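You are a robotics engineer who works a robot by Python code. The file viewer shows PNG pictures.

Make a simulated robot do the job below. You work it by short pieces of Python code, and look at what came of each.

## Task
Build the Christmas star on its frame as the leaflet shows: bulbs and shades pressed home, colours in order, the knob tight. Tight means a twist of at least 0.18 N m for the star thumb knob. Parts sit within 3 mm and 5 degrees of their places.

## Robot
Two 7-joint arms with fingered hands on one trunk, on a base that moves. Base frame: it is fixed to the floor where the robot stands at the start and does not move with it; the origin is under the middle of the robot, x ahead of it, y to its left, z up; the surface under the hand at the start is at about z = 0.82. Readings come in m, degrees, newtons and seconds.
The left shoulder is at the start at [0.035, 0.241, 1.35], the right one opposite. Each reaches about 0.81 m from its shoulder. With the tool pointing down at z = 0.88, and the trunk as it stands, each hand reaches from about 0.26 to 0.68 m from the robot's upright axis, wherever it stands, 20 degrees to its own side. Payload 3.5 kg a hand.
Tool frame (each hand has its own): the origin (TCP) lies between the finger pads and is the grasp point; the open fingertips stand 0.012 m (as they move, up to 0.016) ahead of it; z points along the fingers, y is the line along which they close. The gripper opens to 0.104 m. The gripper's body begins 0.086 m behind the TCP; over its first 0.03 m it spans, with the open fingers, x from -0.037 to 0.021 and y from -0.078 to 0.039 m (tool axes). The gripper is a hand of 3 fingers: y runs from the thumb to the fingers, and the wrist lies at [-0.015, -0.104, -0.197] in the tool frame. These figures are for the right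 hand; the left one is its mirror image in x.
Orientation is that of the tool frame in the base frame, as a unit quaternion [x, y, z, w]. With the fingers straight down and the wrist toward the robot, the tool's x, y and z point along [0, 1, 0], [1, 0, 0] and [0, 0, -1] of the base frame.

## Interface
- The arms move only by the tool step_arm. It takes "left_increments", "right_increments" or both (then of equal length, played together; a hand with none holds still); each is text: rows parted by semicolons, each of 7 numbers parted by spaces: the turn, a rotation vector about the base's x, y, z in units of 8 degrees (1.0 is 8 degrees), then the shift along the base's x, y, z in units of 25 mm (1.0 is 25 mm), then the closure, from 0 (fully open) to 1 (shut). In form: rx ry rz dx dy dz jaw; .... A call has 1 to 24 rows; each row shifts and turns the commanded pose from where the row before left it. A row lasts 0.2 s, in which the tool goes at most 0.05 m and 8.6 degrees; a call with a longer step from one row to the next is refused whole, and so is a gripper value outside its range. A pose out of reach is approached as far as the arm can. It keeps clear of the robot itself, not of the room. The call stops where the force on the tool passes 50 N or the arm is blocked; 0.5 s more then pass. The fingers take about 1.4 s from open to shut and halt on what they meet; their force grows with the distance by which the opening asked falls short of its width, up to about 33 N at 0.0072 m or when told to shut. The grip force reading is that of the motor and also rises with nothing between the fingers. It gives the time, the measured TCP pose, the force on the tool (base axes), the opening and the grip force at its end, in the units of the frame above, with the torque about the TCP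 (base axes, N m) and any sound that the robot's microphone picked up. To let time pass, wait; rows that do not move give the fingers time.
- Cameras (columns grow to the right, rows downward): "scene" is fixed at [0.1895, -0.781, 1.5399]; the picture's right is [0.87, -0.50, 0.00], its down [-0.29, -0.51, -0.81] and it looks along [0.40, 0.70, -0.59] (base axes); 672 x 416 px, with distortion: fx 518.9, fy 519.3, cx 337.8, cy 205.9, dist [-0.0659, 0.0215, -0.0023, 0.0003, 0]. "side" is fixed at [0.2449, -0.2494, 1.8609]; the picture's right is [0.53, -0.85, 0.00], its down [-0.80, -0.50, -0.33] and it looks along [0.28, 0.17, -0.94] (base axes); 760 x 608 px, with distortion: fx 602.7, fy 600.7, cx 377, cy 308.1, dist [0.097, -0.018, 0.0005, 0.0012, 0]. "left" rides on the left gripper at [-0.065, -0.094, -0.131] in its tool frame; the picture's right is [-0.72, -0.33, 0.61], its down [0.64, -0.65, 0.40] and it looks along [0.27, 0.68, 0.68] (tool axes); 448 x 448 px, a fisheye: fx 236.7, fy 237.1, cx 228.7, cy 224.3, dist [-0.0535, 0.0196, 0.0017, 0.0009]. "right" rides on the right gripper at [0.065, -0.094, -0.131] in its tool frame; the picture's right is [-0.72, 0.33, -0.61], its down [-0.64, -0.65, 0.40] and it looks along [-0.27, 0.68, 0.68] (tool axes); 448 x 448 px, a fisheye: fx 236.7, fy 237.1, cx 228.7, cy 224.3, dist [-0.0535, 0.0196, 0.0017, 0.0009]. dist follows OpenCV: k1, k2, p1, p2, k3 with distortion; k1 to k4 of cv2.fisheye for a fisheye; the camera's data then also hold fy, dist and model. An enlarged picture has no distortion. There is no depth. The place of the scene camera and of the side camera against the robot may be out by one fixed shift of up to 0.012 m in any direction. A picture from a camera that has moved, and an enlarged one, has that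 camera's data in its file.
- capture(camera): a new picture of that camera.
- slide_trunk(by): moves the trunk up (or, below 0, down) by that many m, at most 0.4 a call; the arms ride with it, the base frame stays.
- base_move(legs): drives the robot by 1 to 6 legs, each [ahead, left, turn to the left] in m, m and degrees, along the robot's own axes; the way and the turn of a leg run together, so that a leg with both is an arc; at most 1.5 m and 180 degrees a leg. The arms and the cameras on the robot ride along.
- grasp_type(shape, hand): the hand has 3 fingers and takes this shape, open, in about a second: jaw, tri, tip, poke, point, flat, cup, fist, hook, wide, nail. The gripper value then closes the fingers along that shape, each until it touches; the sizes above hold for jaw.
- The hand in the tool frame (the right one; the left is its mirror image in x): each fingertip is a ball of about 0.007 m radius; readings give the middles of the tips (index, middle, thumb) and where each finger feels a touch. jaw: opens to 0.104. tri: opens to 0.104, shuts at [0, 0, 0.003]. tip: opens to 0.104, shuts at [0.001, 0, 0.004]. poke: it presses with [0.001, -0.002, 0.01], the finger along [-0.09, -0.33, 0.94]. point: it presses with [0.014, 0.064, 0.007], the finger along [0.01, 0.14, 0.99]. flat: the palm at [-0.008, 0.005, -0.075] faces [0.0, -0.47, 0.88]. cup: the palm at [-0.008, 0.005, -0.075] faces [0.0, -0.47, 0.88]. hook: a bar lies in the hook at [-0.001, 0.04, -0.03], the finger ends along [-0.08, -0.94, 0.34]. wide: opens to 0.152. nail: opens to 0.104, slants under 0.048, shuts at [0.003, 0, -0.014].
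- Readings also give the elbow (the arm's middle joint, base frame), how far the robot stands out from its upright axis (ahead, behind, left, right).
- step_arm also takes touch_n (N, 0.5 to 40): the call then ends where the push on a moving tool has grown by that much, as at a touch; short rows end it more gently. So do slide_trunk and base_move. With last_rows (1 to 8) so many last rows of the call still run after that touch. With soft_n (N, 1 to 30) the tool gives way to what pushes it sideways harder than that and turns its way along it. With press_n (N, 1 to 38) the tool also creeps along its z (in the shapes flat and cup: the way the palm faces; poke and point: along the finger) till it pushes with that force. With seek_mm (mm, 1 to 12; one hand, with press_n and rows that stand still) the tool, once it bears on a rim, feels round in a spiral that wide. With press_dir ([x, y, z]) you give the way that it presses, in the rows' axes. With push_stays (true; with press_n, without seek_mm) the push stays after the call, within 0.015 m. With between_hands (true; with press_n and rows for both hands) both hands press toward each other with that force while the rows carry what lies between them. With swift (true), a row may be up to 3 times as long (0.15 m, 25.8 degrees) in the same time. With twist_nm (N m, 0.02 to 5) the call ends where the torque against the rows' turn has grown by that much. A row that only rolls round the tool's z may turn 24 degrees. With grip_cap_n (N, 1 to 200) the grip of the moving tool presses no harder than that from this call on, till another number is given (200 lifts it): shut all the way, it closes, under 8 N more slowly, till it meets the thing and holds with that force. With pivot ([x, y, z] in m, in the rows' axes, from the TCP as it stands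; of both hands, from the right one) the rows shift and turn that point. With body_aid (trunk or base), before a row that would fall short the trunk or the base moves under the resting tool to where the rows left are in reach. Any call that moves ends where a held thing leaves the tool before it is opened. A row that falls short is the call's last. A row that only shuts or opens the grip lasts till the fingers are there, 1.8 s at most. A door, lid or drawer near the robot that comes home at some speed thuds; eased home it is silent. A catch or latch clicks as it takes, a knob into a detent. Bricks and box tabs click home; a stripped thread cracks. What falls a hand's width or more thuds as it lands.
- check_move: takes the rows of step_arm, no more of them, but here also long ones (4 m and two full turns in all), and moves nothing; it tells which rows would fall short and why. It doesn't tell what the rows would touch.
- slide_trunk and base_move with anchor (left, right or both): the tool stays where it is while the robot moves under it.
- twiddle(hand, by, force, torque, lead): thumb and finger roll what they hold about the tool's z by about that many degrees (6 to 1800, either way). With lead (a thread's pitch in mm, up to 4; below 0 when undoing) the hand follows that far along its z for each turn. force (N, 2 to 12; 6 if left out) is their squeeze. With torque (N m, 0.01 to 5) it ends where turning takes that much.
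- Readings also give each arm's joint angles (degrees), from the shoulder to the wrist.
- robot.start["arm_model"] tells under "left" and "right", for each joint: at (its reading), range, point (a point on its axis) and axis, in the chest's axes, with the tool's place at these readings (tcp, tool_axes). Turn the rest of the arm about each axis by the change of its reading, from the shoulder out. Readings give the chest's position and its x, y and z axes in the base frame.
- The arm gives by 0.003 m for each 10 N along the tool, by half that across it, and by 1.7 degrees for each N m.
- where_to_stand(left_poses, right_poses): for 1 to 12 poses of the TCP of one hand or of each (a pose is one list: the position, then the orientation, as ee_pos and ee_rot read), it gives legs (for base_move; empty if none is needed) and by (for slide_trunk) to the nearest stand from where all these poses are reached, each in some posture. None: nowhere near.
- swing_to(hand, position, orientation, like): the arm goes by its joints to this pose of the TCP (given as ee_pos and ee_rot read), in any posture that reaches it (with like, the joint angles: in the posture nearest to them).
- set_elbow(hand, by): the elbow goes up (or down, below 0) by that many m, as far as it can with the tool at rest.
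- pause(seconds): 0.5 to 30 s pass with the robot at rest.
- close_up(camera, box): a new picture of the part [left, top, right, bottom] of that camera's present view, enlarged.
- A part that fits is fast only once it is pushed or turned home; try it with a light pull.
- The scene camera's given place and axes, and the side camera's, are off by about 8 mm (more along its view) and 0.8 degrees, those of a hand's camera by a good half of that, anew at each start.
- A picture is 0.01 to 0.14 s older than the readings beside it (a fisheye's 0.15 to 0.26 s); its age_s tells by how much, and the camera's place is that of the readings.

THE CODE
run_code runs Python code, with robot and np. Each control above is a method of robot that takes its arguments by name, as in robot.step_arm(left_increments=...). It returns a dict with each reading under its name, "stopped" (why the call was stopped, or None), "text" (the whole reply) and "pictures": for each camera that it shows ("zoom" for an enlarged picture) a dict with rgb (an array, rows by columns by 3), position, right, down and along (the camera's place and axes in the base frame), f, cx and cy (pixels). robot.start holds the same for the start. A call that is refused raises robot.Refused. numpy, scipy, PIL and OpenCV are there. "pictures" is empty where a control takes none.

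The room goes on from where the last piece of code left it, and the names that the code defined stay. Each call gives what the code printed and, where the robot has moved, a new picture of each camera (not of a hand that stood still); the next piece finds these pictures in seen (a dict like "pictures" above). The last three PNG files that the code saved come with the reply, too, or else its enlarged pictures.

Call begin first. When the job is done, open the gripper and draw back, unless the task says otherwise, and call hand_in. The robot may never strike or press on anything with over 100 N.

Request:
begin()

```text
The code runs in /workdir/runs/start0.
t: 0.0
left_ee_pos: [0.4535, 0.2433, 1.1225]
left_ee_rot: [0.707, 0.707, 0.001, 0.0]
left_wrist_force: [-0.2, -0.3, 0.3]
left_moment: [-0.02, 0.01, 0.03]
left_finger_gap: 0.1037
left_grasp_force: 0.1
left_shape: jaw
left_fingertips: [[-0.006, 0.058, 0.004], [0.0103, 0.0595, 0.0035], [0.0004, -0.0586, 0.0019]]
left_joint angles: [28.5, 20.2, -8.6, 125.4, 19.1, -110.0, 19.5]
left_elbow: [0.1853, 0.3415, 1.1071]
right_ee_pos: [0.4538, -0.1612, 1.1249]
right_ee_rot: [0.707, 0.707, 0.0, 0.001]
right_wrist_force: [0.4, -0.5, -0.1]
right_moment: [0.01, 0.01, -0.02]
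right_finger_gap: 0.104
right_grasp_force: 0.1
right_shape: jaw
right_fingertips: [[0.0056, 0.0582, 0.0036], [-0.0104, 0.0586, 0.0042], [-0.0003, -0.0584, 0.0015]]
right_joint angles: [30.8, 5.6, -17.2, 124.3, 3.0, -114.4, 19.1]
right_elbow: [0.2015, -0.2624, 1.0971]
trunk travel left (down, up): [-0.445, 0.309]
robot x, y, heading: [0.0018, -0.0008, -0.2]
stands out: [0.531, 0.24, 0.404, 0.32]
chest position: [0.0154, -0.0, 1.3519]
chest axes: [[0.9992, 0.0, -0.0408], [0.0, 1.0, 0.0], [0.0408, 0.0, 0.9992]]
at 0 s; pictures: scene, right, left, side
```

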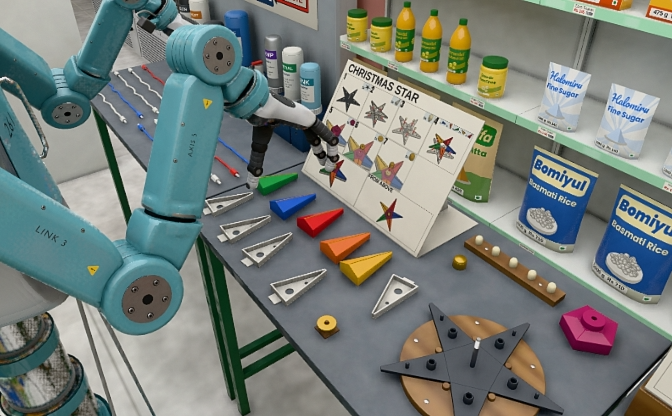

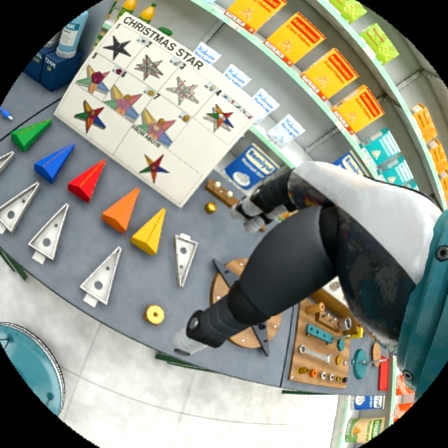

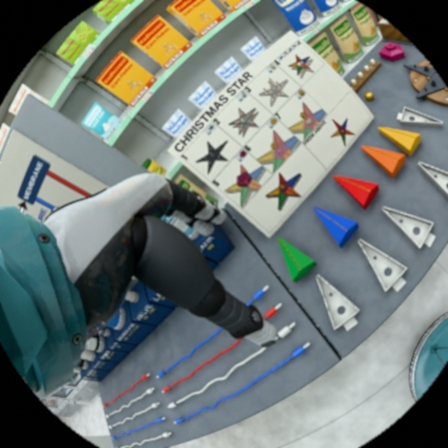

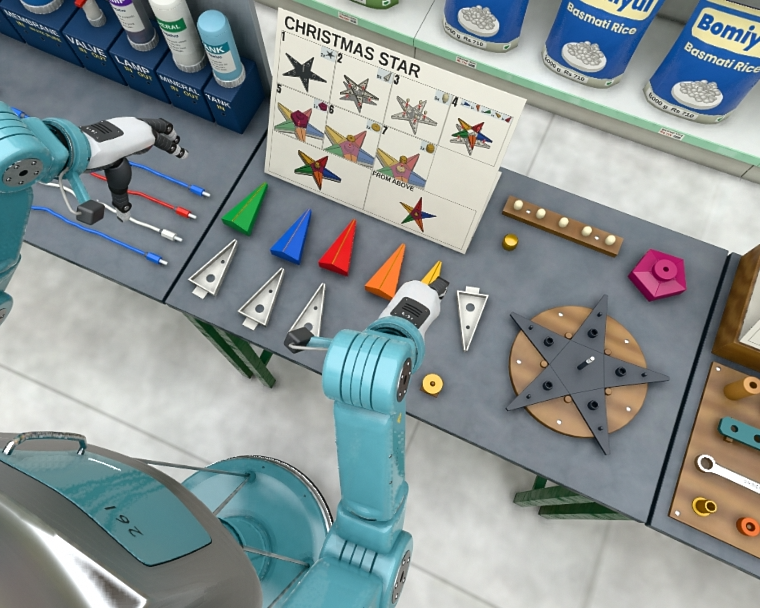

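```python
from PIL import Image
import cv2
def save(pic,name,scale=1):
    im=Image.fromarray(pic['rgb'] if isinstance(pic,dict) else pic)
    if scale!=1: im=im.resize((int(im.width*scale),int(im.height*scale)),Image.LANCZOS)
    im.save(name)
r=robot.close_up(camera='side',box=[255,0,535,260])
print(r.keys()); print(r['text']); z=r['pictures']['zoom']; print({k:(v if k!='rgb' else v.shape) for k,v in z.items()})
save(z,'a.png')
r=robot.close_up(camera='scene',box=[295,50,495,260]); save(r['pictures']['zoom'],'b.png')
print(robot.start.keys())
print({k:(v if k!='rgb' else v.shape) for k,v in robot.start['pictures']['right'].items()})
print(robot.start['arm_model'])
```

```text
dict_keys(['stopped', 'text', '2.38 times; it has an f, cx and cy of its own', 'pictures'])
2.38 times; it has an f, cx and cy of its own
{'position': array([ 0.2449, -0.2494,  1.8609]), 'right': array([ 0.5266, -0.8501,  0.    ]), 'down': array([-0.8025, -0.497 , -0.3301]), 'along': array([ 0.2807,  0.1738, -0.9439]), 'f': 1437.4, 'cx': 337.8, 'cy': 720.9, 'age_s': 0.085, 'rgb': (607, 760, 3)}
dict_keys(['stopped', 'text', 't', 'left_ee_pos', 'left_ee_rot', 'left_wrist_force', 'left_moment', 'left_finger_gap', 'left_grasp_force', 'left_shape', 'left_fingertips', 'left_joint angles', 'left_elbow', 'right_ee_pos', 'right_ee_rot', 'right_wrist_force', 'right_moment', 'right_finger_gap', 'right_grasp_force', 'right_shape', 'right_fingertips', 'right_joint angles', 'right_elbow', 'trunk travel left (down, up)', 'robot x, y, heading', 'stands out', 'chest position', 'chest axes', 'pictures', 'arm_model'])
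{'position': array([ 0.3608, -0.0957,  1.2542]), 'right': array([ 0.3256, -0.7185,  0.6147]), 'down': array([-0.654 , -0.6406, -0.4024]), 'along': array([ 0.6828, -0.2711, -0.6784]), 'f': 236.7, 'cx': 228.7, 'cy': 224.3, 'fy': 237.1, 'dist': array([-0.0535,  0.0196,  0.0017,  0.0009]), 'model': 'fisheye', 'age_s': 0.202, 'rgb': (448, 448, 3)}
{'left': {'at': [28.54, 20.22, -8.56, 125.37, 19.12, -109.96, 19.51], 'range': [[-66.0, 170.0], [-23.0, 147.0], [-147.0, 147.0], [2.0, 144.0], [-164.0, 164.0], [-115.0, 115.0], [-172.0, 172.0]], 'point': [[0.02, 0.1735, 0.0], [0.02, 0.2405, 0.0], [0.0606, 0.2718, -0.0746], [0.1809, 0.3408, -0.2363], [0.248, 0.3186, -0.175], [0.3368, 0.2591, -0.0187], [0.3716, 0.2591, -0.0613]], 'axis': [[0.0, -1.0, 0.0], [0.8785, 0.0, 0.4778], [-0.4483, -0.3457, 0.8243], [0.0325, -0.9279, -0.3714], [-0.4689, 0.314, -0.8255], [-0.2584, -0.9425, -0.2117], [-0.6338, 0.0, 0.7735]], 'slides': [False, False, False, False, False, False, False], 'tcp': [0.4492, 0.244, -0.2116], 'tool_axes': [[0.0001, 1.0, 0.0], [0.9992, -0.0001, 0.0407], [0.0407, 0.0, -0.9992]]}, 'right': {'at': [30.75, 5.58, -17.21, 124.26, 3.0, -114.37, 19.09], 'range': [[-66.0, 170.0], [-23.0, 147.0], [-147.0, 147.0], [2.0, 144.0], [-164.0, 164.0], [-115.0, 115.0], [-172.0, 172.0]], 'point': [[0.02, -0.1735, 0.0], [0.02, -0.2405, 0.0], [0.0661, -0.2493, -0.0774], [0.1975, -0.2614, -0.2446], [0.2591, -0.2324, -0.1804], [0.3356, -0.176, -0.0167], [0.3705, -0.176, -0.0592]], 'axis': [[0.0, -1.0, 0.0], [-0.8594, 0.0, -0.5114], [0.5089, -0.0972, -0.8553], [0.2067, -0.9507, 0.2311], [0.4042, 0.2981, 0.8648], [0.2531, -0.945, 0.2074], [0.6339, 0.0, -0.7734]], 'slides': [False, False, False, False, False, False, False], 'tcp': [0.448, -0.1609, -0.2095], 'tool_axes': [[-0.0001, 1.0, -0.0001], [0.9992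, 0.0001, 0.0408], [0.0408, -0.0001, -0.9992]]}}
at 0 s; pictures: a.png, b.png
```

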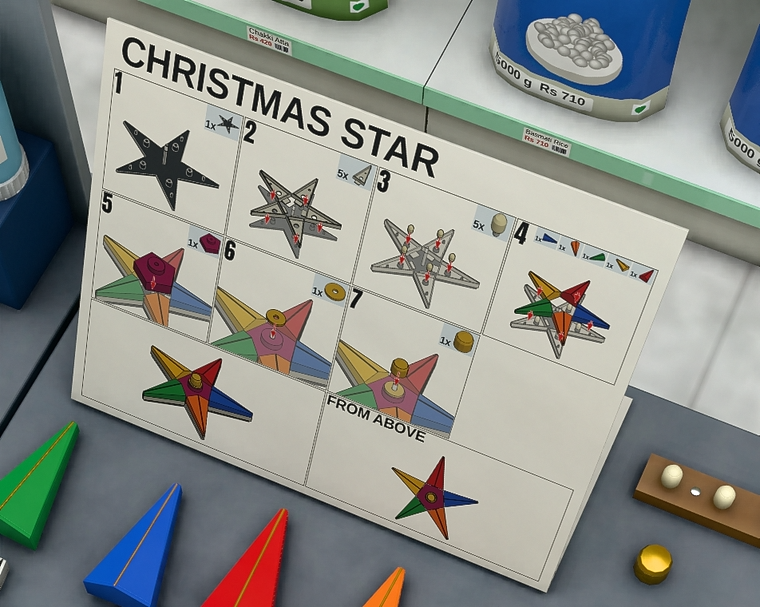

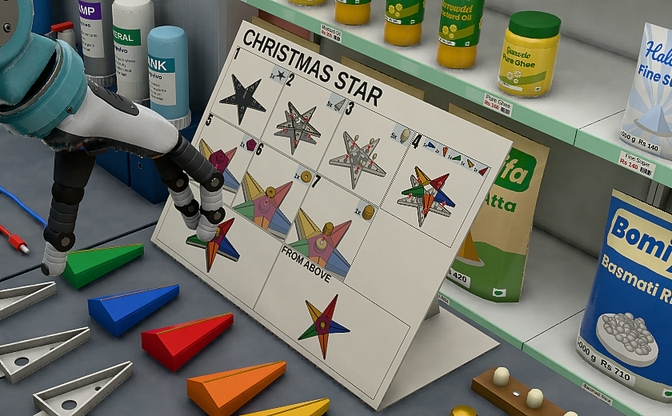

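```python
def cu(cam,box,name=None,scale=1):
    r=robot.close_up(camera=cam,box=[int(b) for b in box]); z=r['pictures']['zoom']
    if name: save(z,name,scale)
    return z
cu('side',[275,25,395,120],'a.png',1.4)
cu('side',[385,65,510,165],'b.png',1.4)
cu('side',[270,80,440,200],'c.png',1.4)
```

```text
at 0 s; pictures: a.png, b.png, c.png
```

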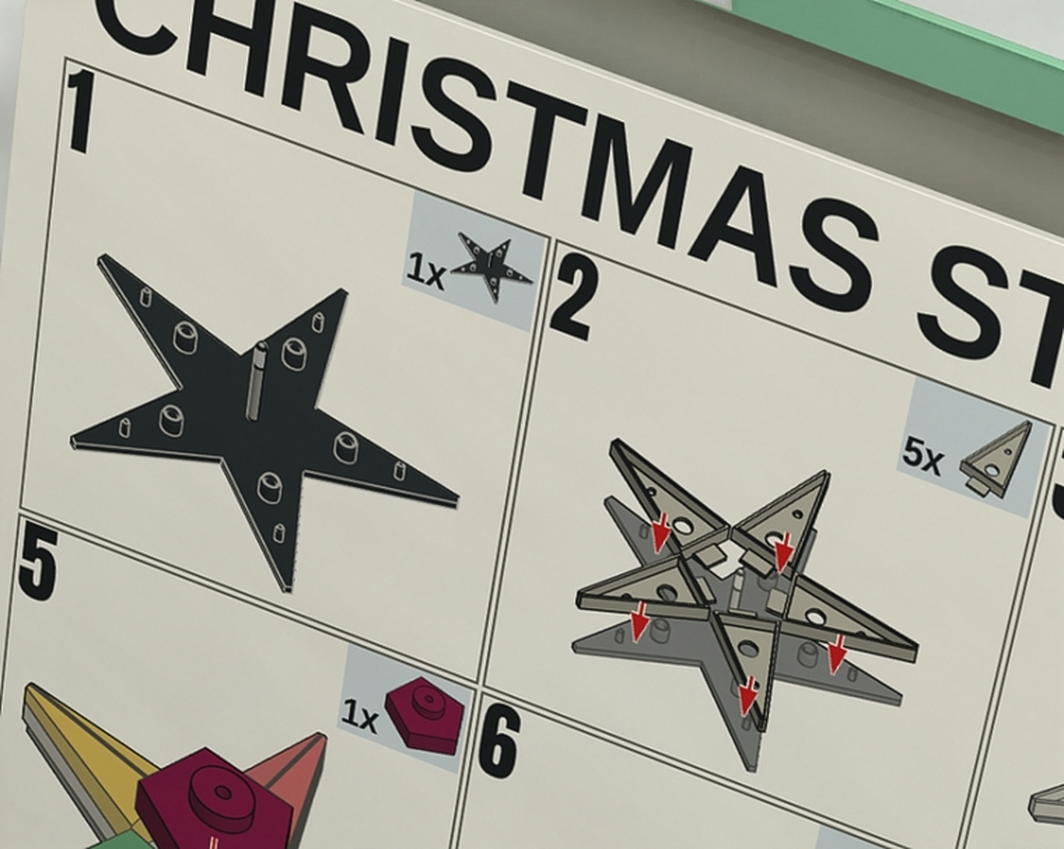

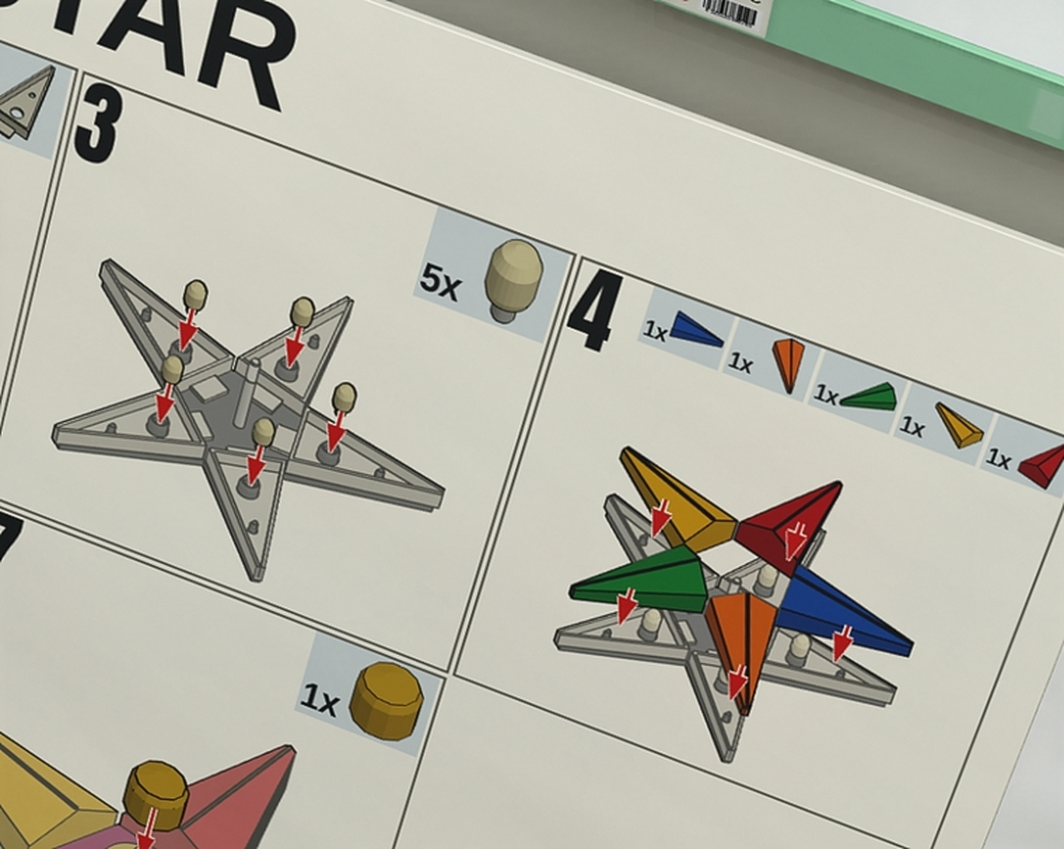

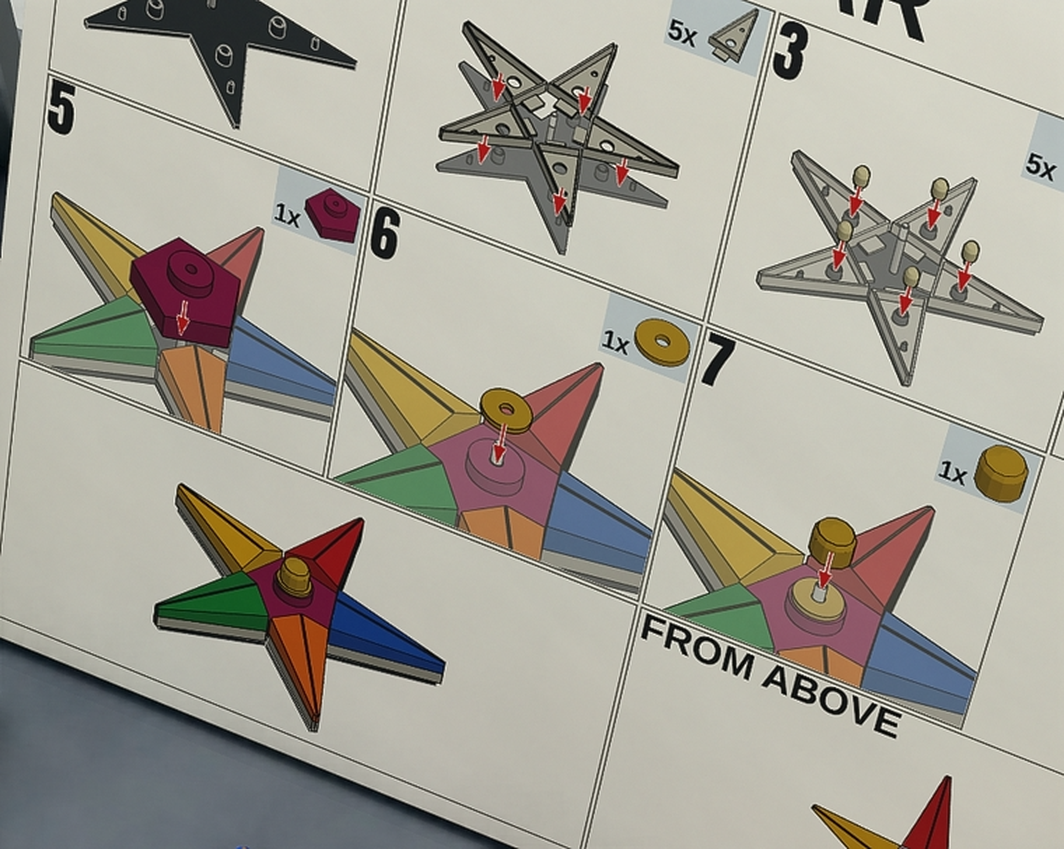

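```python
cu('side',[360,160,480,255],'a.png',1.2)
cu('side',[490,280,690,465],'b.png',1.4)
cu('side',[490,185,700,310],'c.png',1.4)
```

```text
at 0 s; pictures: a.png, b.png, c.png
```

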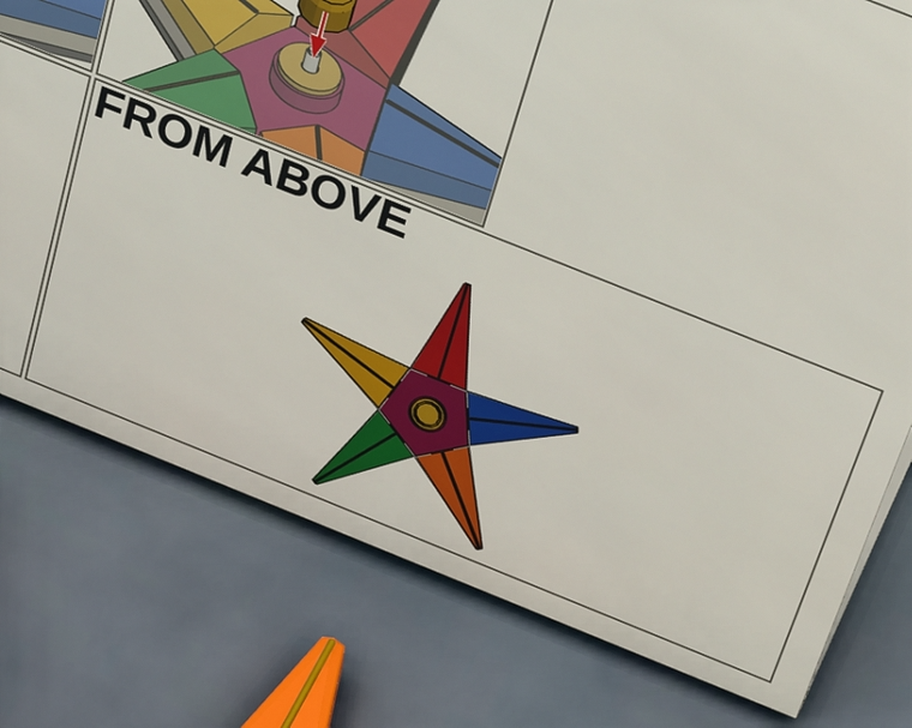

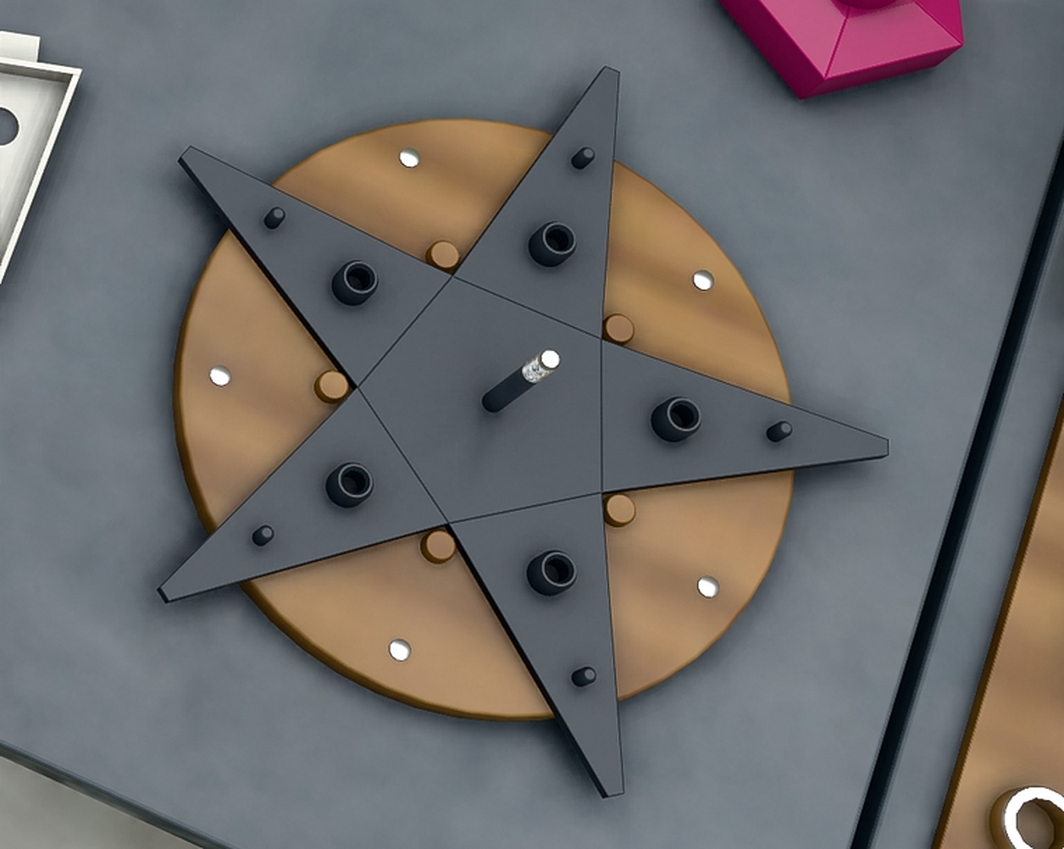

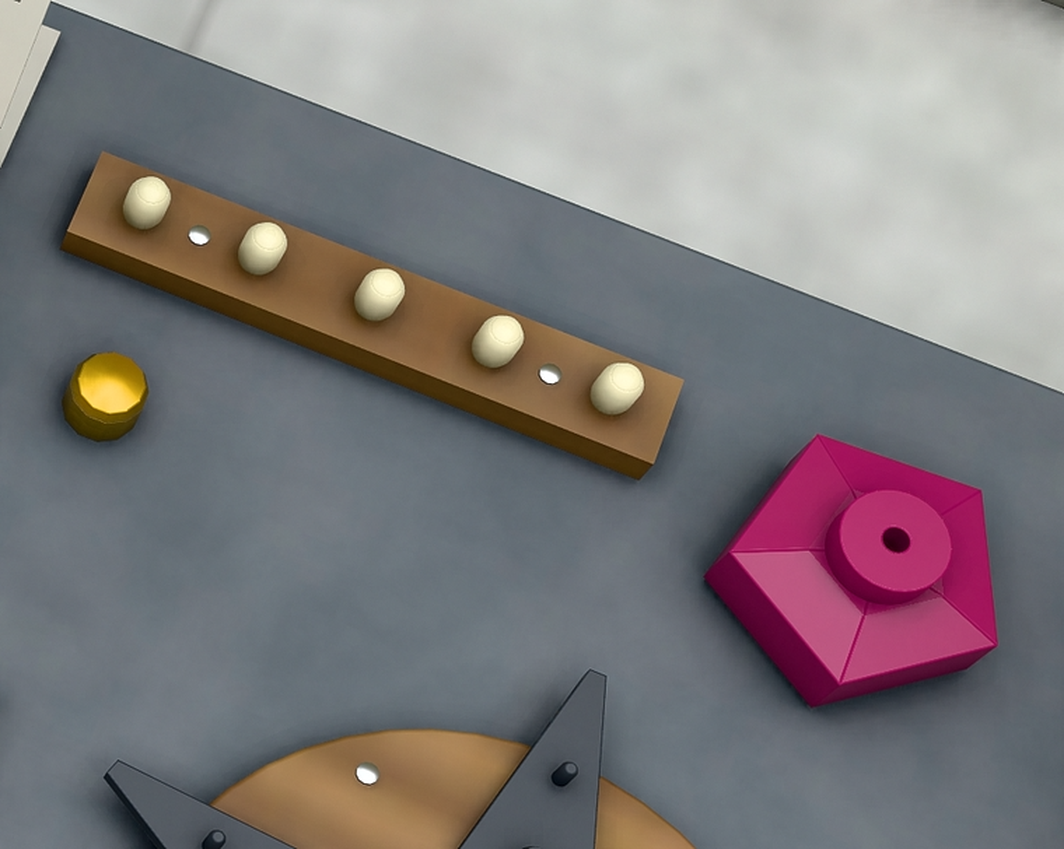

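```python
cu('side',[175,170,365,340],'a.png',1.4)
cu('side',[400,270,520,410],'b.png',1.4)
cu('scene',[255,220,435,350],'c.png',1.6)
```

```text
at 0 s; pictures: a.png, b.png, c.png
```

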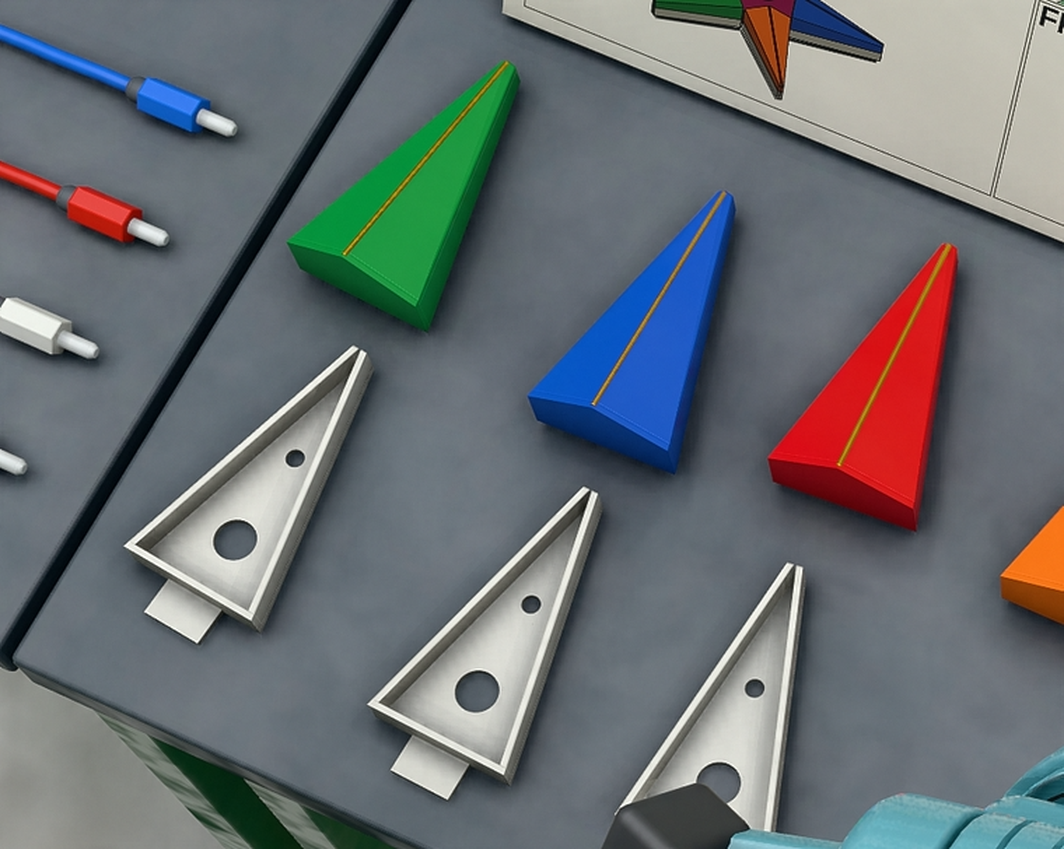

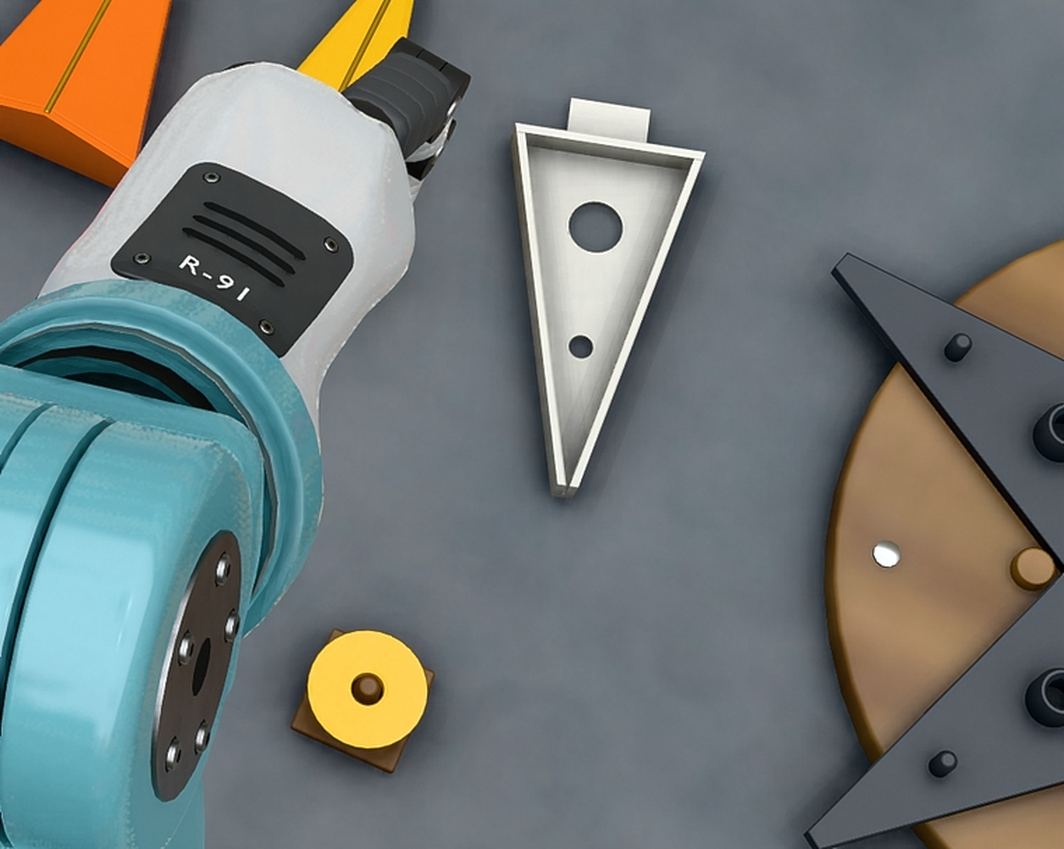

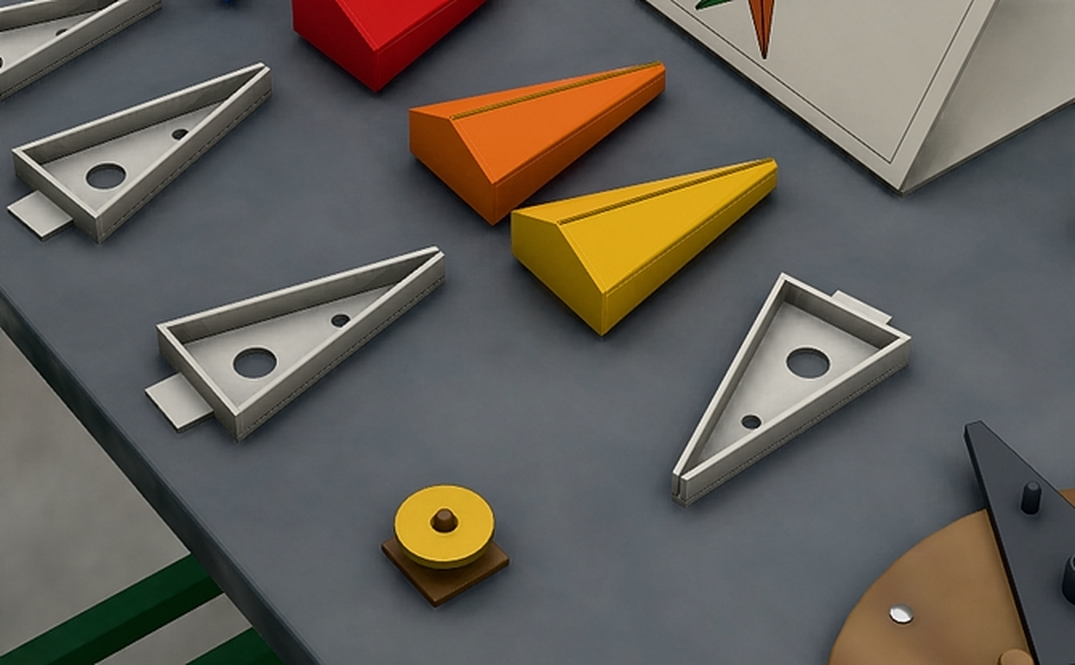

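```python
cu('scene',[375,290,575,416],'a.png',1.6)
cu('scene',[440,225,630,365],'b.png',1.6)
cu('scene',[195,165,355,275],'c.png',1.6)
```

```text
at 0 s; pictures: a.png, b.png, c.png
```

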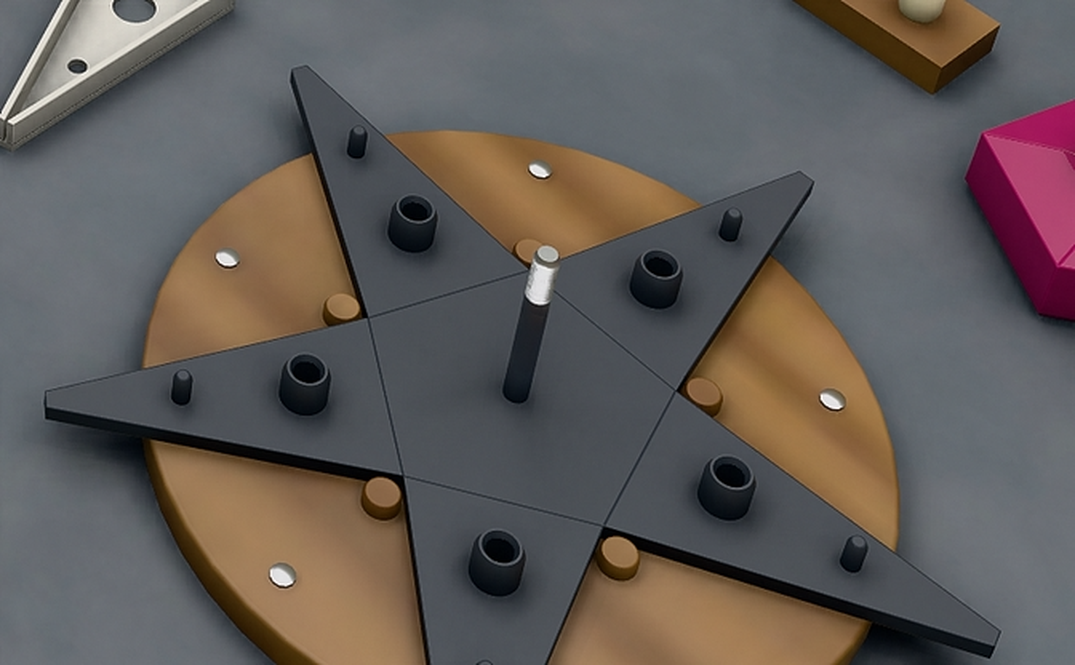

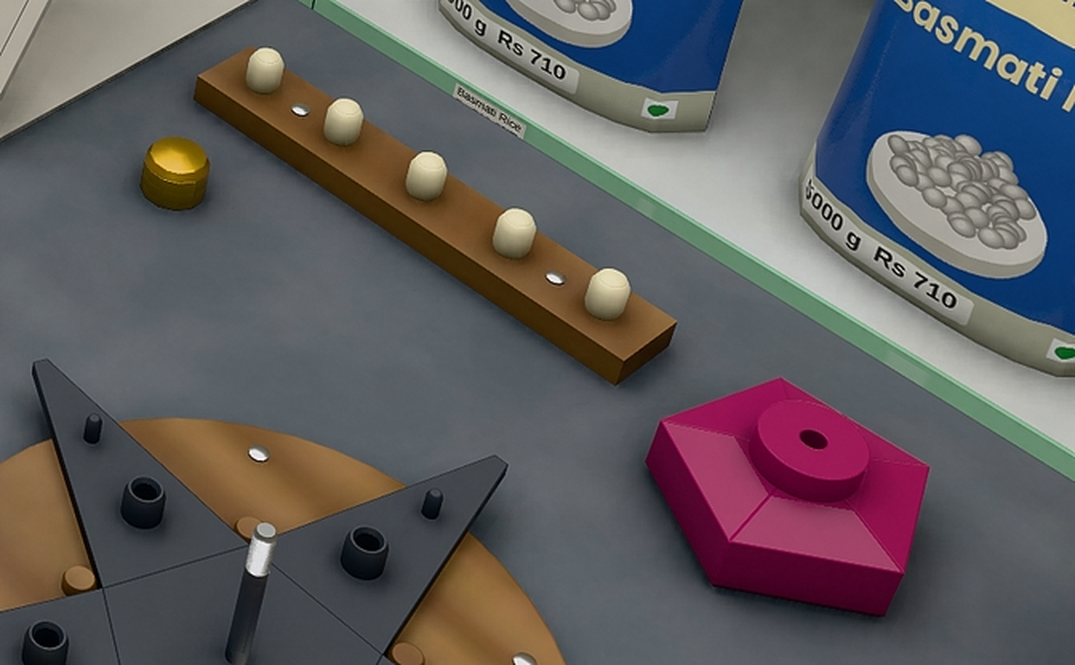

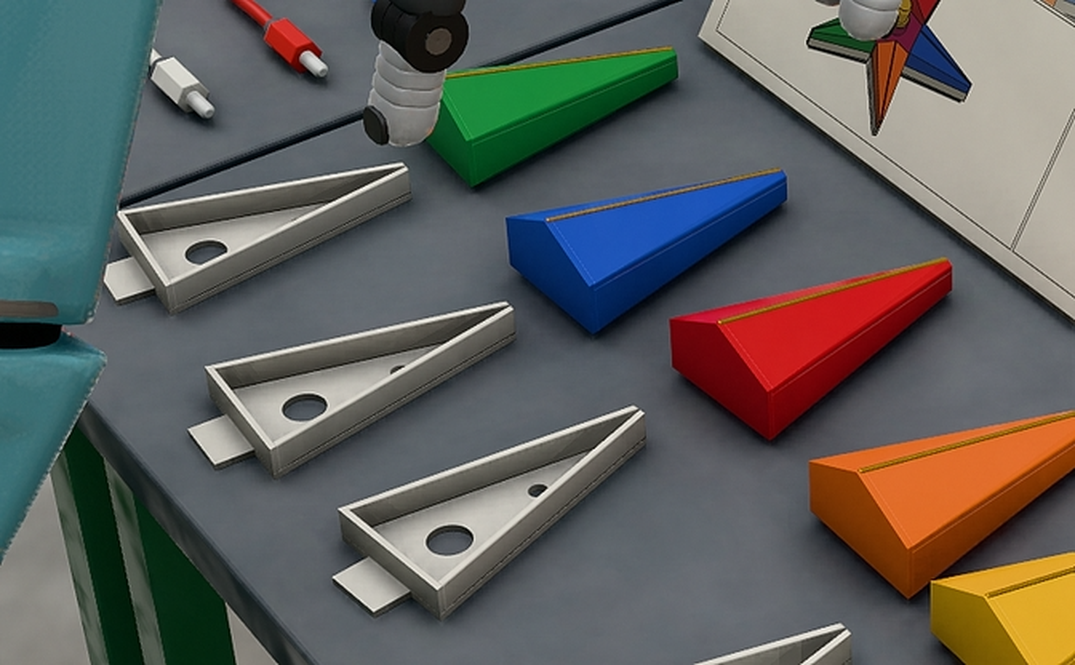

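```python
import pickle
from scipy.spatial.transform import Rotation as Rot
from scipy.optimize import least_squares
from PIL import ImageDraw
np.set_printoptions(precision=4,suppress=True,linewidth=160)
def camR(p):
    M=np.array([p['right'],p['down'],p['along']],float).T
    U,S,Vt=np.linalg.svd(M); return U@Vt
def proj_c(p,Xc):
    Xc=np.atleast_2d(Xc).astype(float)
    fy=p.get('fy',p['f']); d=p.get('dist')
    if d is None:
        u=Xc[:,:2]/Xc[:,2:3]
    elif p.get('model')=='fisheye':
        r=np.hypot(Xc[:,0],Xc[:,1])+1e-12; th=np.arctan2(r,Xc[:,2])
        td=th*(1+d[0]*th**2+d[1]*th**4+d[2]*th**6+d[3]*th**8)
        u=Xc[:,:2]*(td/r)[:,None]
    else:
        x=Xc[:,0]/Xc[:,2]; y=Xc[:,1]/Xc[:,2]; r2=x*x+y*y
        k=1+d[0]*r2+d[1]*r2**2+d[4]*r2**3
        u=np.c_[x*k+2*d[2]*x*y+d[3]*(r2+2*x*x), y*k+d[2]*(r2+2*y*y)+2*d[3]*x*y]
    return np.c_[u[:,0]*p['f']+p['cx'],u[:,1]*fy+p['cy']]
def ray_c(p,uv):
    fy=p.get('fy',p['f']); d=p.get('dist')
    x=(uv[0]-p['cx'])/p['f']; y=(uv[1]-p['cy'])/fy
    if d is None: v=np.array([x,y,1.])
    elif p.get('model')=='fisheye':
        td=np.hypot(x,y)+1e-12; th=td
        for i in range(20): th=td/(1+d[0]*th**2+d[1]*th**4+d[2]*th**6+d[3]*th**8)
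        v=np.array([np.sin(th)*x/td,np.sin(th)*y/td,np.cos(th)])
    else:
        q=cv2.undistortPoints(np.array([[[x,y]]],float),np.eye(3),np.array(d,float))[0,0]; v=np.array([q[0],q[1],1.])
    return v/np.linalg.norm(v)
CAL={c:np.zeros(6) for c in ['side','scene','left','right']}  # correction in camera axes: shift, rotvec
def campose(p,cal=None):
    c=(cal or CAL)[p['cam']]; R=camR(p)
    return np.array(p['position'])+R@c[:3], R@Rot.from_rotvec(c[3:]).as_matrix()
def proj(p,X,cal=None):
    o,R=campose(p,cal); return proj_c(p,(np.atleast_2d(X)-o)@R)
def ray(p,uv):
    o,R=campose(p); return o,R@ray_c(p,uv)
def onz(p,uv,z):
    o,d=ray(p,uv); return o+d*(z-o[2])/d[2]
def tri(obs):
    A=np.zeros((3,3)); b=np.zeros(3); rs=[ray(p,uv) for p,uv in obs]
    for o,d in rs:
        M=np.eye(3)-np.outer(d,d); A+=M; b+=M@o
    X=np.linalg.solve(A,b)
    return X,[round(float(np.linalg.norm(np.cross(X-o,d))*1000),2) for o,d in rs]
def cap(cam):
    r=robot.capture(camera=cam); p=dict(r['pictures'][cam]); p['cam']=cam; return p
def cu(cam,box,name=None,scale=1):
    r=robot.close_up(camera=cam,box=[int(round(b)) for b in box]); z=dict(r['pictures']['zoom']); z['cam']=cam
    if scale!=1:
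        h,w=z['rgb'].shape[:2]; W,H=int(round(w*scale)),int(round(h*scale))
        z['rgb']=cv2.resize(z['rgb'],(W,H),interpolation=cv2.INTER_CUBIC)
        z['f']*=scale; z['cx']=(z['cx']+.5)*W/w-.5; z['cy']=(z['cy']+.5)*H/h-.5
    if name: save(z,name)
    return z
P0={c:dict(robot.start['pictures'][c],cam=c) for c in robot.start['pictures']}
pts={'post_top':((592,359),(477,339)),'washer':((432.5,384),(326.5,323)),'hub':((666.5,269),(594,319)),'knob':((511,241),(460,260)),
 'b1':((519,204),(479.5,238)),'b5':((612,239),(552,285)),'tray5_hole':((471,307),(397.5,290.5)),'tipA':((605.5,295),(529,323)),'tipE':((512,313),(431,303)),'tipD':((506.5,409),(380,367))}
for k,(a,b) in pts.items():
    print(k,*tri([(P0['side'],a),(P0['scene'],b)]))
for k,a in {'tray1':(210,278),'tray2':(259,309),'green':(244,213),'blue':(291,241),'red':(338,253),'orange':(386,276),'tableFL':(166,303),'tableFR':(648,523),'tableBR':(728,251),'leafletL':(264,174),'leafletR':(466,253)}.items():
    print(k,onz(P0['side'],a,0.82))
z=cu('right',[120,200,260,340],'a.png'); print({k:(v if k!='rgb' else v.shape) for k,v in z.items()})
```

```text
post_top [ 0.651  -0.4193  0.8795] [3.11, 3.11]
washer [ 0.4888 -0.2142  0.8095] [0.73, 0.73]
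hub [ 0.8947 -0.4677  0.8339] [4.93, 4.93]
knob [ 0.812  -0.2028  0.8093] [3.47, 3.47]
b1 [ 0.8832 -0.1799  0.8229] [4.28, 4.28]
b5 [ 0.9069 -0.3616  0.8231] [4.97, 4.97]
tray5_hole [ 0.6561 -0.2018  0.7984] [1.19, 1.19]
tipA [ 0.8058 -0.4013  0.8097] [5.48, 5.48]
tipE [ 0.6815 -0.272   0.8125] [2.94, 2.94]
tipD [ 0.519  -0.3447  0.8103] [1.57, 1.57]
tray1 [0.442  0.2361 0.82  ]
tray2 [0.4396 0.1243 0.82  ]
green [0.585  0.2624 0.82  ]
blue [0.5835 0.1524 0.82  ]
red [0.6096 0.0631 0.82  ]
orange [ 0.6173 -0.0385  0.82  ]
tableFL [0.361  0.2734 0.82  ]
tableFR [ 0.4728 -0.6129  0.82  ]
tableBR [ 0.9879 -0.5458  0.82  ]
leafletL [0.6758 0.2793 0.82  ]
leafletR [ 0.7365 -0.1421  0.82  ]
{'position': array([ 0.3608, -0.0957,  1.2542]), 'right': array([ 0.3256, -0.7185,  0.6147]), 'down': array([-0.654 , -0.6406, -0.4024]), 'along': array([ 0.6828, -0.2711, -0.6784]), 'f': 634.6, 'cx': 354.5, 'cy': 71.1, 'age_s': 0.202, 'rgb': (448, 448, 3), 'cam': 'right'}
at 0 s; pictures: a.png
```

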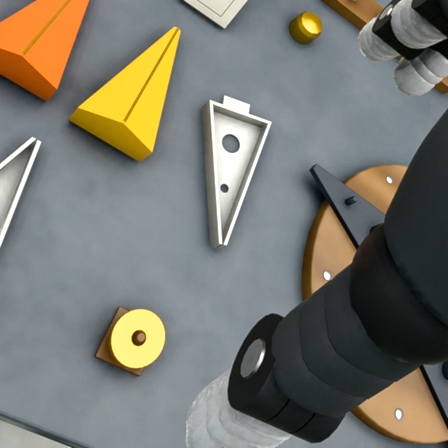

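```python
S=dict(robot.start)
LOG=[]
def upd(r):
    for k,v in r.items():
        if k not in('pictures',): S[k]=v
    LOG.append({k:v for k,v in r.items() if k!='pictures'})
    return r
def pos(h): return np.array(S[h+'_ee_pos'],float)
def rot(h): return Rot.from_quat(S[h+'_ee_rot']).as_matrix()
def Rz(a): return Rot.from_euler('z',a,degrees=True).as_matrix()
R0=np.array([[0,1,0],[1,0,0],[0,0,-1.]]).T
def Rt(yaw,pitch=0,roll=0): return Rz(yaw)@R0@Rot.from_euler('xy',[pitch,roll],degrees=True).as_matrix()
def yawof(R): return np.degrees(np.arctan2(R[1,1],R[0,1]))
def quat(R): return Rot.from_matrix(R).as_quat().tolist()
def fmt(rows): return '; '.join(' '.join('%.5f'%x for x in r) for r in rows)
def row(dp=(0,0,0),dr=(0,0,0),jaw=0): return list(np.array(dr,float)/8)+list(np.array(dp,float)/0.025)+[jaw]
def chk(h,p,R):
    dr=np.degrees(Rot.from_matrix(R@rot(h).T).as_rotvec())
    return robot.check_move(**{h+'_increments':fmt([row(np.array(p)-pos(h),dr,0)])})
r=chk('right',[0.46,0.0,0.83],Rt(90)); print(r)
r=chk('right',[0.65,-0.42,0.83],Rt(0)); print(r['text'])
print(robot.where_to_stand(right_poses=[[0.89,-0.2,0.84]+quat(Rt(10)),[0.89,-0.47,0.85]+quat(Rt(10)),[0.58,-0.42,0.85]+quat(Rt(10))]))
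AM=robot.start['arm_model']
def fk(h,q):
    m=AM[h]; R=np.eye(3); t=np.zeros(3); pts=[]
    for i in range(7):
        a=np.array(m['axis'][i]); a/=np.linalg.norm(a); p=np.array(m['point'][i])
        pts.append(R@p+t)
        Ri=Rot.from_rotvec(a*np.radians(q[i]-m['at'][i])).as_matrix()
        t=t+R@(p-Ri@p); R=R@Ri
    return R@np.array(m['tcp'])+t, R@np.array(m['tool_axes']).T, pts
C=np.array(S['chest axes']).T; c0=np.array(S['chest position'])
p,R,pts=fk('right',S['right_joint angles']); print(c0+C@p,C@R,[c0+C@x for x in pts])
```

```text
{'stopped': None, 'text': 'every row is in reach\nright fingertips at the last pose, as now bent (base frame): [[0.454, 0.058, 0.826], [0.471, 0.059, 0.825], [0.46, -0.059, 0.827]]', 'every row is in reach': '', 'right fingertips at the last pose, as now bent (base frame)': [[0.454, 0.058, 0.826], [0.471, 0.059, 0.825], [0.46, -0.059, 0.827]], 'pictures': {}}
right hand would fall short: row 1 (row 1: the arm is stretched; short by 0.061 m and 0.0 degrees; the last pose is in reach with the trunk moved by -0.2 m; with body_aid the robot looks for a place from which the rows are in reach)
right fingertips at the last pose, as now bent (base frame): [[0.708, -0.414, 0.826], [0.709, -0.431, 0.825], [0.591, -0.42, 0.827]]
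{'stopped': None, 'text': 'legs: [[0.3, -0.075, 0.0], [0.0, 0.0, 15.0]]\nby: -0.1', 'legs': [[0.3, -0.075, 0.0], [0.0, 0.0, 15.0]], 'by': -0.1, 'pictures': {}}
[ 0.4546 -0.1611  1.1248] [[ 0.0003  1.0001  0.0011]
 [ 1.     -0.0003 -0.0002]
 [-0.0002  0.0011 -1.0001]] [array([ 0.0354, -0.1735,  1.3511]), array([ 0.0354, -0.2405,  1.3511]), array([ 0.0784, -0.2493,  1.2719]), array([ 0.203 , -0.2615,  1.0996]), array([ 0.2671, -0.2325,  1.1613]), array([ 0.3499, -0.1761,  1.3219]), array([ 0.3831, -0.1761,  1.278 ])]
at 0 s; pictures: scene, side
```

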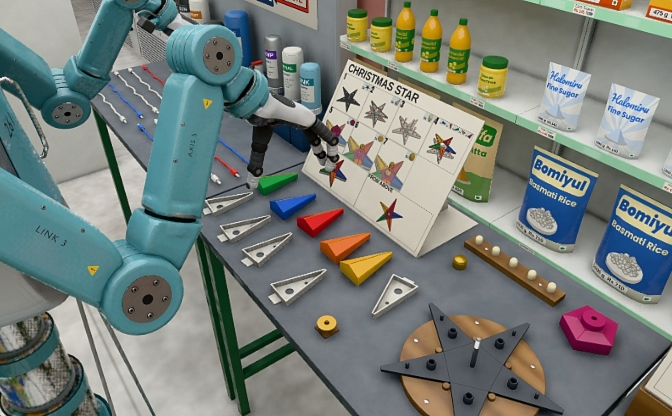

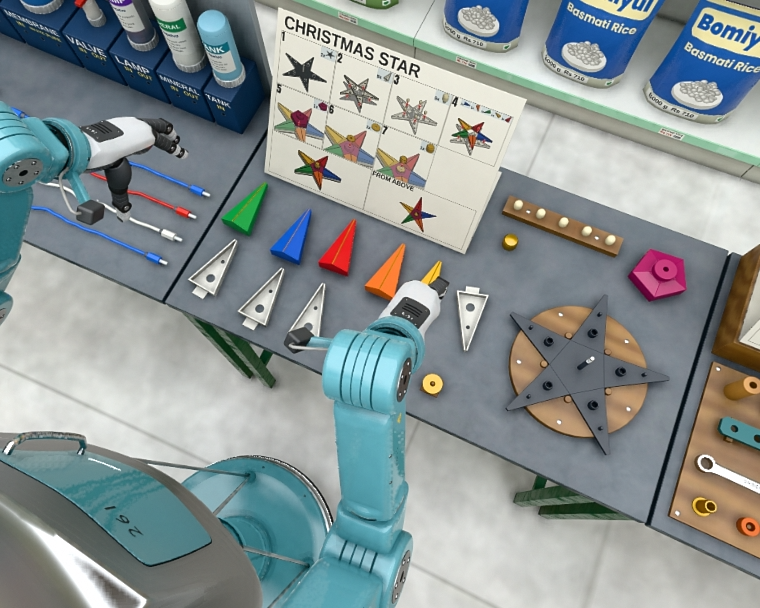

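```python
JAW={'left':0.0,'right':0.0}
def brief(h):
    R=rot(h); tilt=np.degrees(np.arccos(np.clip(-R[2,2],-1,1)))
    return '%s t=%.1f p=%s yaw=%.2f tilt=%.2f F=%s M=%s gap=%.4f gf=%.1f q=%s'%(h[0].upper(),S['t'],pos(h),yawof(R),tilt,S[h+'_wrist_force'],S[h+'_moment'],S[h+'_finger_gap'],S[h+'_grasp_force'],np.round(S[h+'_joint angles']).astype(int).tolist())
KNOWN=set(robot.start.keys())
def extra(r):
    return [l for l in r['text'].split('\n') if l.split(':')[0] not in KNOWN and 'pictures' not in l]
def step(h,rows,v=True,**kw):
    r=upd(robot.step_arm(**{h+'_increments':fmt(rows)},**kw))
    JAW[h]=rows[-1][6]
    if v or r['stopped']:
        print(brief(h))
        e=extra(r)
        if e or r['stopped']: print('   ',r['stopped'],e)
    return r
def mrows(dp,dr,jaw,vl=0.03,vr=7.0,ease=True):
    dp=np.array(dp,float); dr=np.array(dr,float)
    n=max(np.linalg.norm(dp)/vl,np.linalg.norm(dr)/vr)
    if n<=1 : w=np.ones(1)
    elif ease and n>2:
        m=int(np.ceil(n-1.0)); w=np.r_[0.5,np.ones(m),0.5]
    else: w=np.ones(int(np.ceil(n)))
    w=w/w.sum()
    return [row(dp*x,dr*x,jaw) for x in w]
def move(h,p=None,R=None,jaw=None,vl=0.03,vr=7.0,v=True,check=True,**kw):
    p=pos(h) if p is None else np.array(p,float); 
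    dr=np.zeros(3) if R is None else np.degrees(Rot.from_matrix(R@rot(h).T).as_rotvec())
    jaw=JAW[h] if jaw is None else jaw
    rows=mrows(p-pos(h),dr,jaw,vl,vr)
    if check and 'body_aid' not in kw:
        c=robot.check_move(**{h+'_increments':fmt([row(p-pos(h),dr,jaw)] if len(rows)>24 else rows)})
        if 'every row is in reach' not in c['text']: raise RuntimeError(c['text'].split('\n')[0])
    for i in range(0,len(rows),24):
        r=step(h,rows[i:i+24],v=v and i+24>=len(rows),**kw)
        if r['stopped']: break
    return r
def rel(h,dp,dr=(0,0,0),jaw=None,vl=0.03,vr=7.0,**kw):
    return step(h,mrows(dp,dr,JAW[h] if jaw is None else jaw,vl,vr),**kw)
r=move('left',[0.36,0.40,1.08],Rt(10)); print(r['text'])
r=move('right',[0.50,-0.30,1.0],Rt(0))
```

```text
L t=2.1 p=[0.3613 0.4002 1.0788] yaw=10.23 tilt=0.26 F=[-0.3, 0.6, 0.2] M=[-0.01, 0.0, -0.01] gap=0.1037 gf=0.1 q=[-1, 29, 26, 134, 32, -100, 11]
    None ["left joints allow a turn about the tool's z of: [220.0, -30.0]"]
t: 2.1
left_ee_pos: [0.3613, 0.4002, 1.0788]
left_ee_rot: [0.641, 0.767, -0.002, 0.001]
left_wrist_force: [-0.3, 0.6, 0.2]
left_moment: [-0.01, 0.0, -0.01]
left_finger_gap: 0.1037
left_grasp_force: 0.1
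left_shape: jaw
left_fingertips: [[-0.006, 0.058, 0.004], [0.0103, 0.0595, 0.0035], [0.0004, -0.0586, 0.0019]]
left_joint angles: [-1.1, 28.7, 25.9, 133.9, 32.4, -99.9, 10.6]
left_elbow: [0.0455, 0.3962, 1.0928]
right_ee_pos: [0.4538, -0.1612, 1.1248]
right_ee_rot: [0.707, 0.707, 0.0, 0.001]
right_wrist_force: [0.7, -0.1, 0.0]
right_moment: [-0.01, 0.0, 0.03]
right_finger_gap: 0.104
right_grasp_force: 0.1
right_shape: jaw
right_fingertips: [[0.0056, 0.0582, 0.0036], [-0.0104, 0.0586, 0.0042], [-0.0003, -0.0584, 0.0015]]
right_joint angles: [30.7, 5.6, -17.2, 124.3, 3.0, -114.4, 19.1]
right_elbow: [0.2015, -0.2624, 1.0971]
left joints allow a turn about the tool's z of: [220.0, -30.0]
trunk travel left (down, up): [-0.445, 0.309]
robot x, y, heading: [0.0018, -0.0008, -0.2]
stands out: [0.53, 0.24, 0.467, 0.32]
chest position: [0.0155, -0.0001, 1.3519]
chest axes: [[0.9992, 0.0, -0.0408], [0.0, 1.0, 0.0001], [0.0408, -0.0001, 0.9992]]
R t=4.1 p=[ 0.4991 -0.2989  0.9994] yaw=0.16 tilt=0.11 F=[-0.3, 0.1, -0.3] M=[0.01, 0.01, 0.02] gap=0.1040 gf=0.1 q=[18, 24, -7, 105, 20, -80, 12]
    None ["right joints allow a turn about the tool's z of: [160.0, -130.0]"]
at 4 s; pictures: scene, right, left, side
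```

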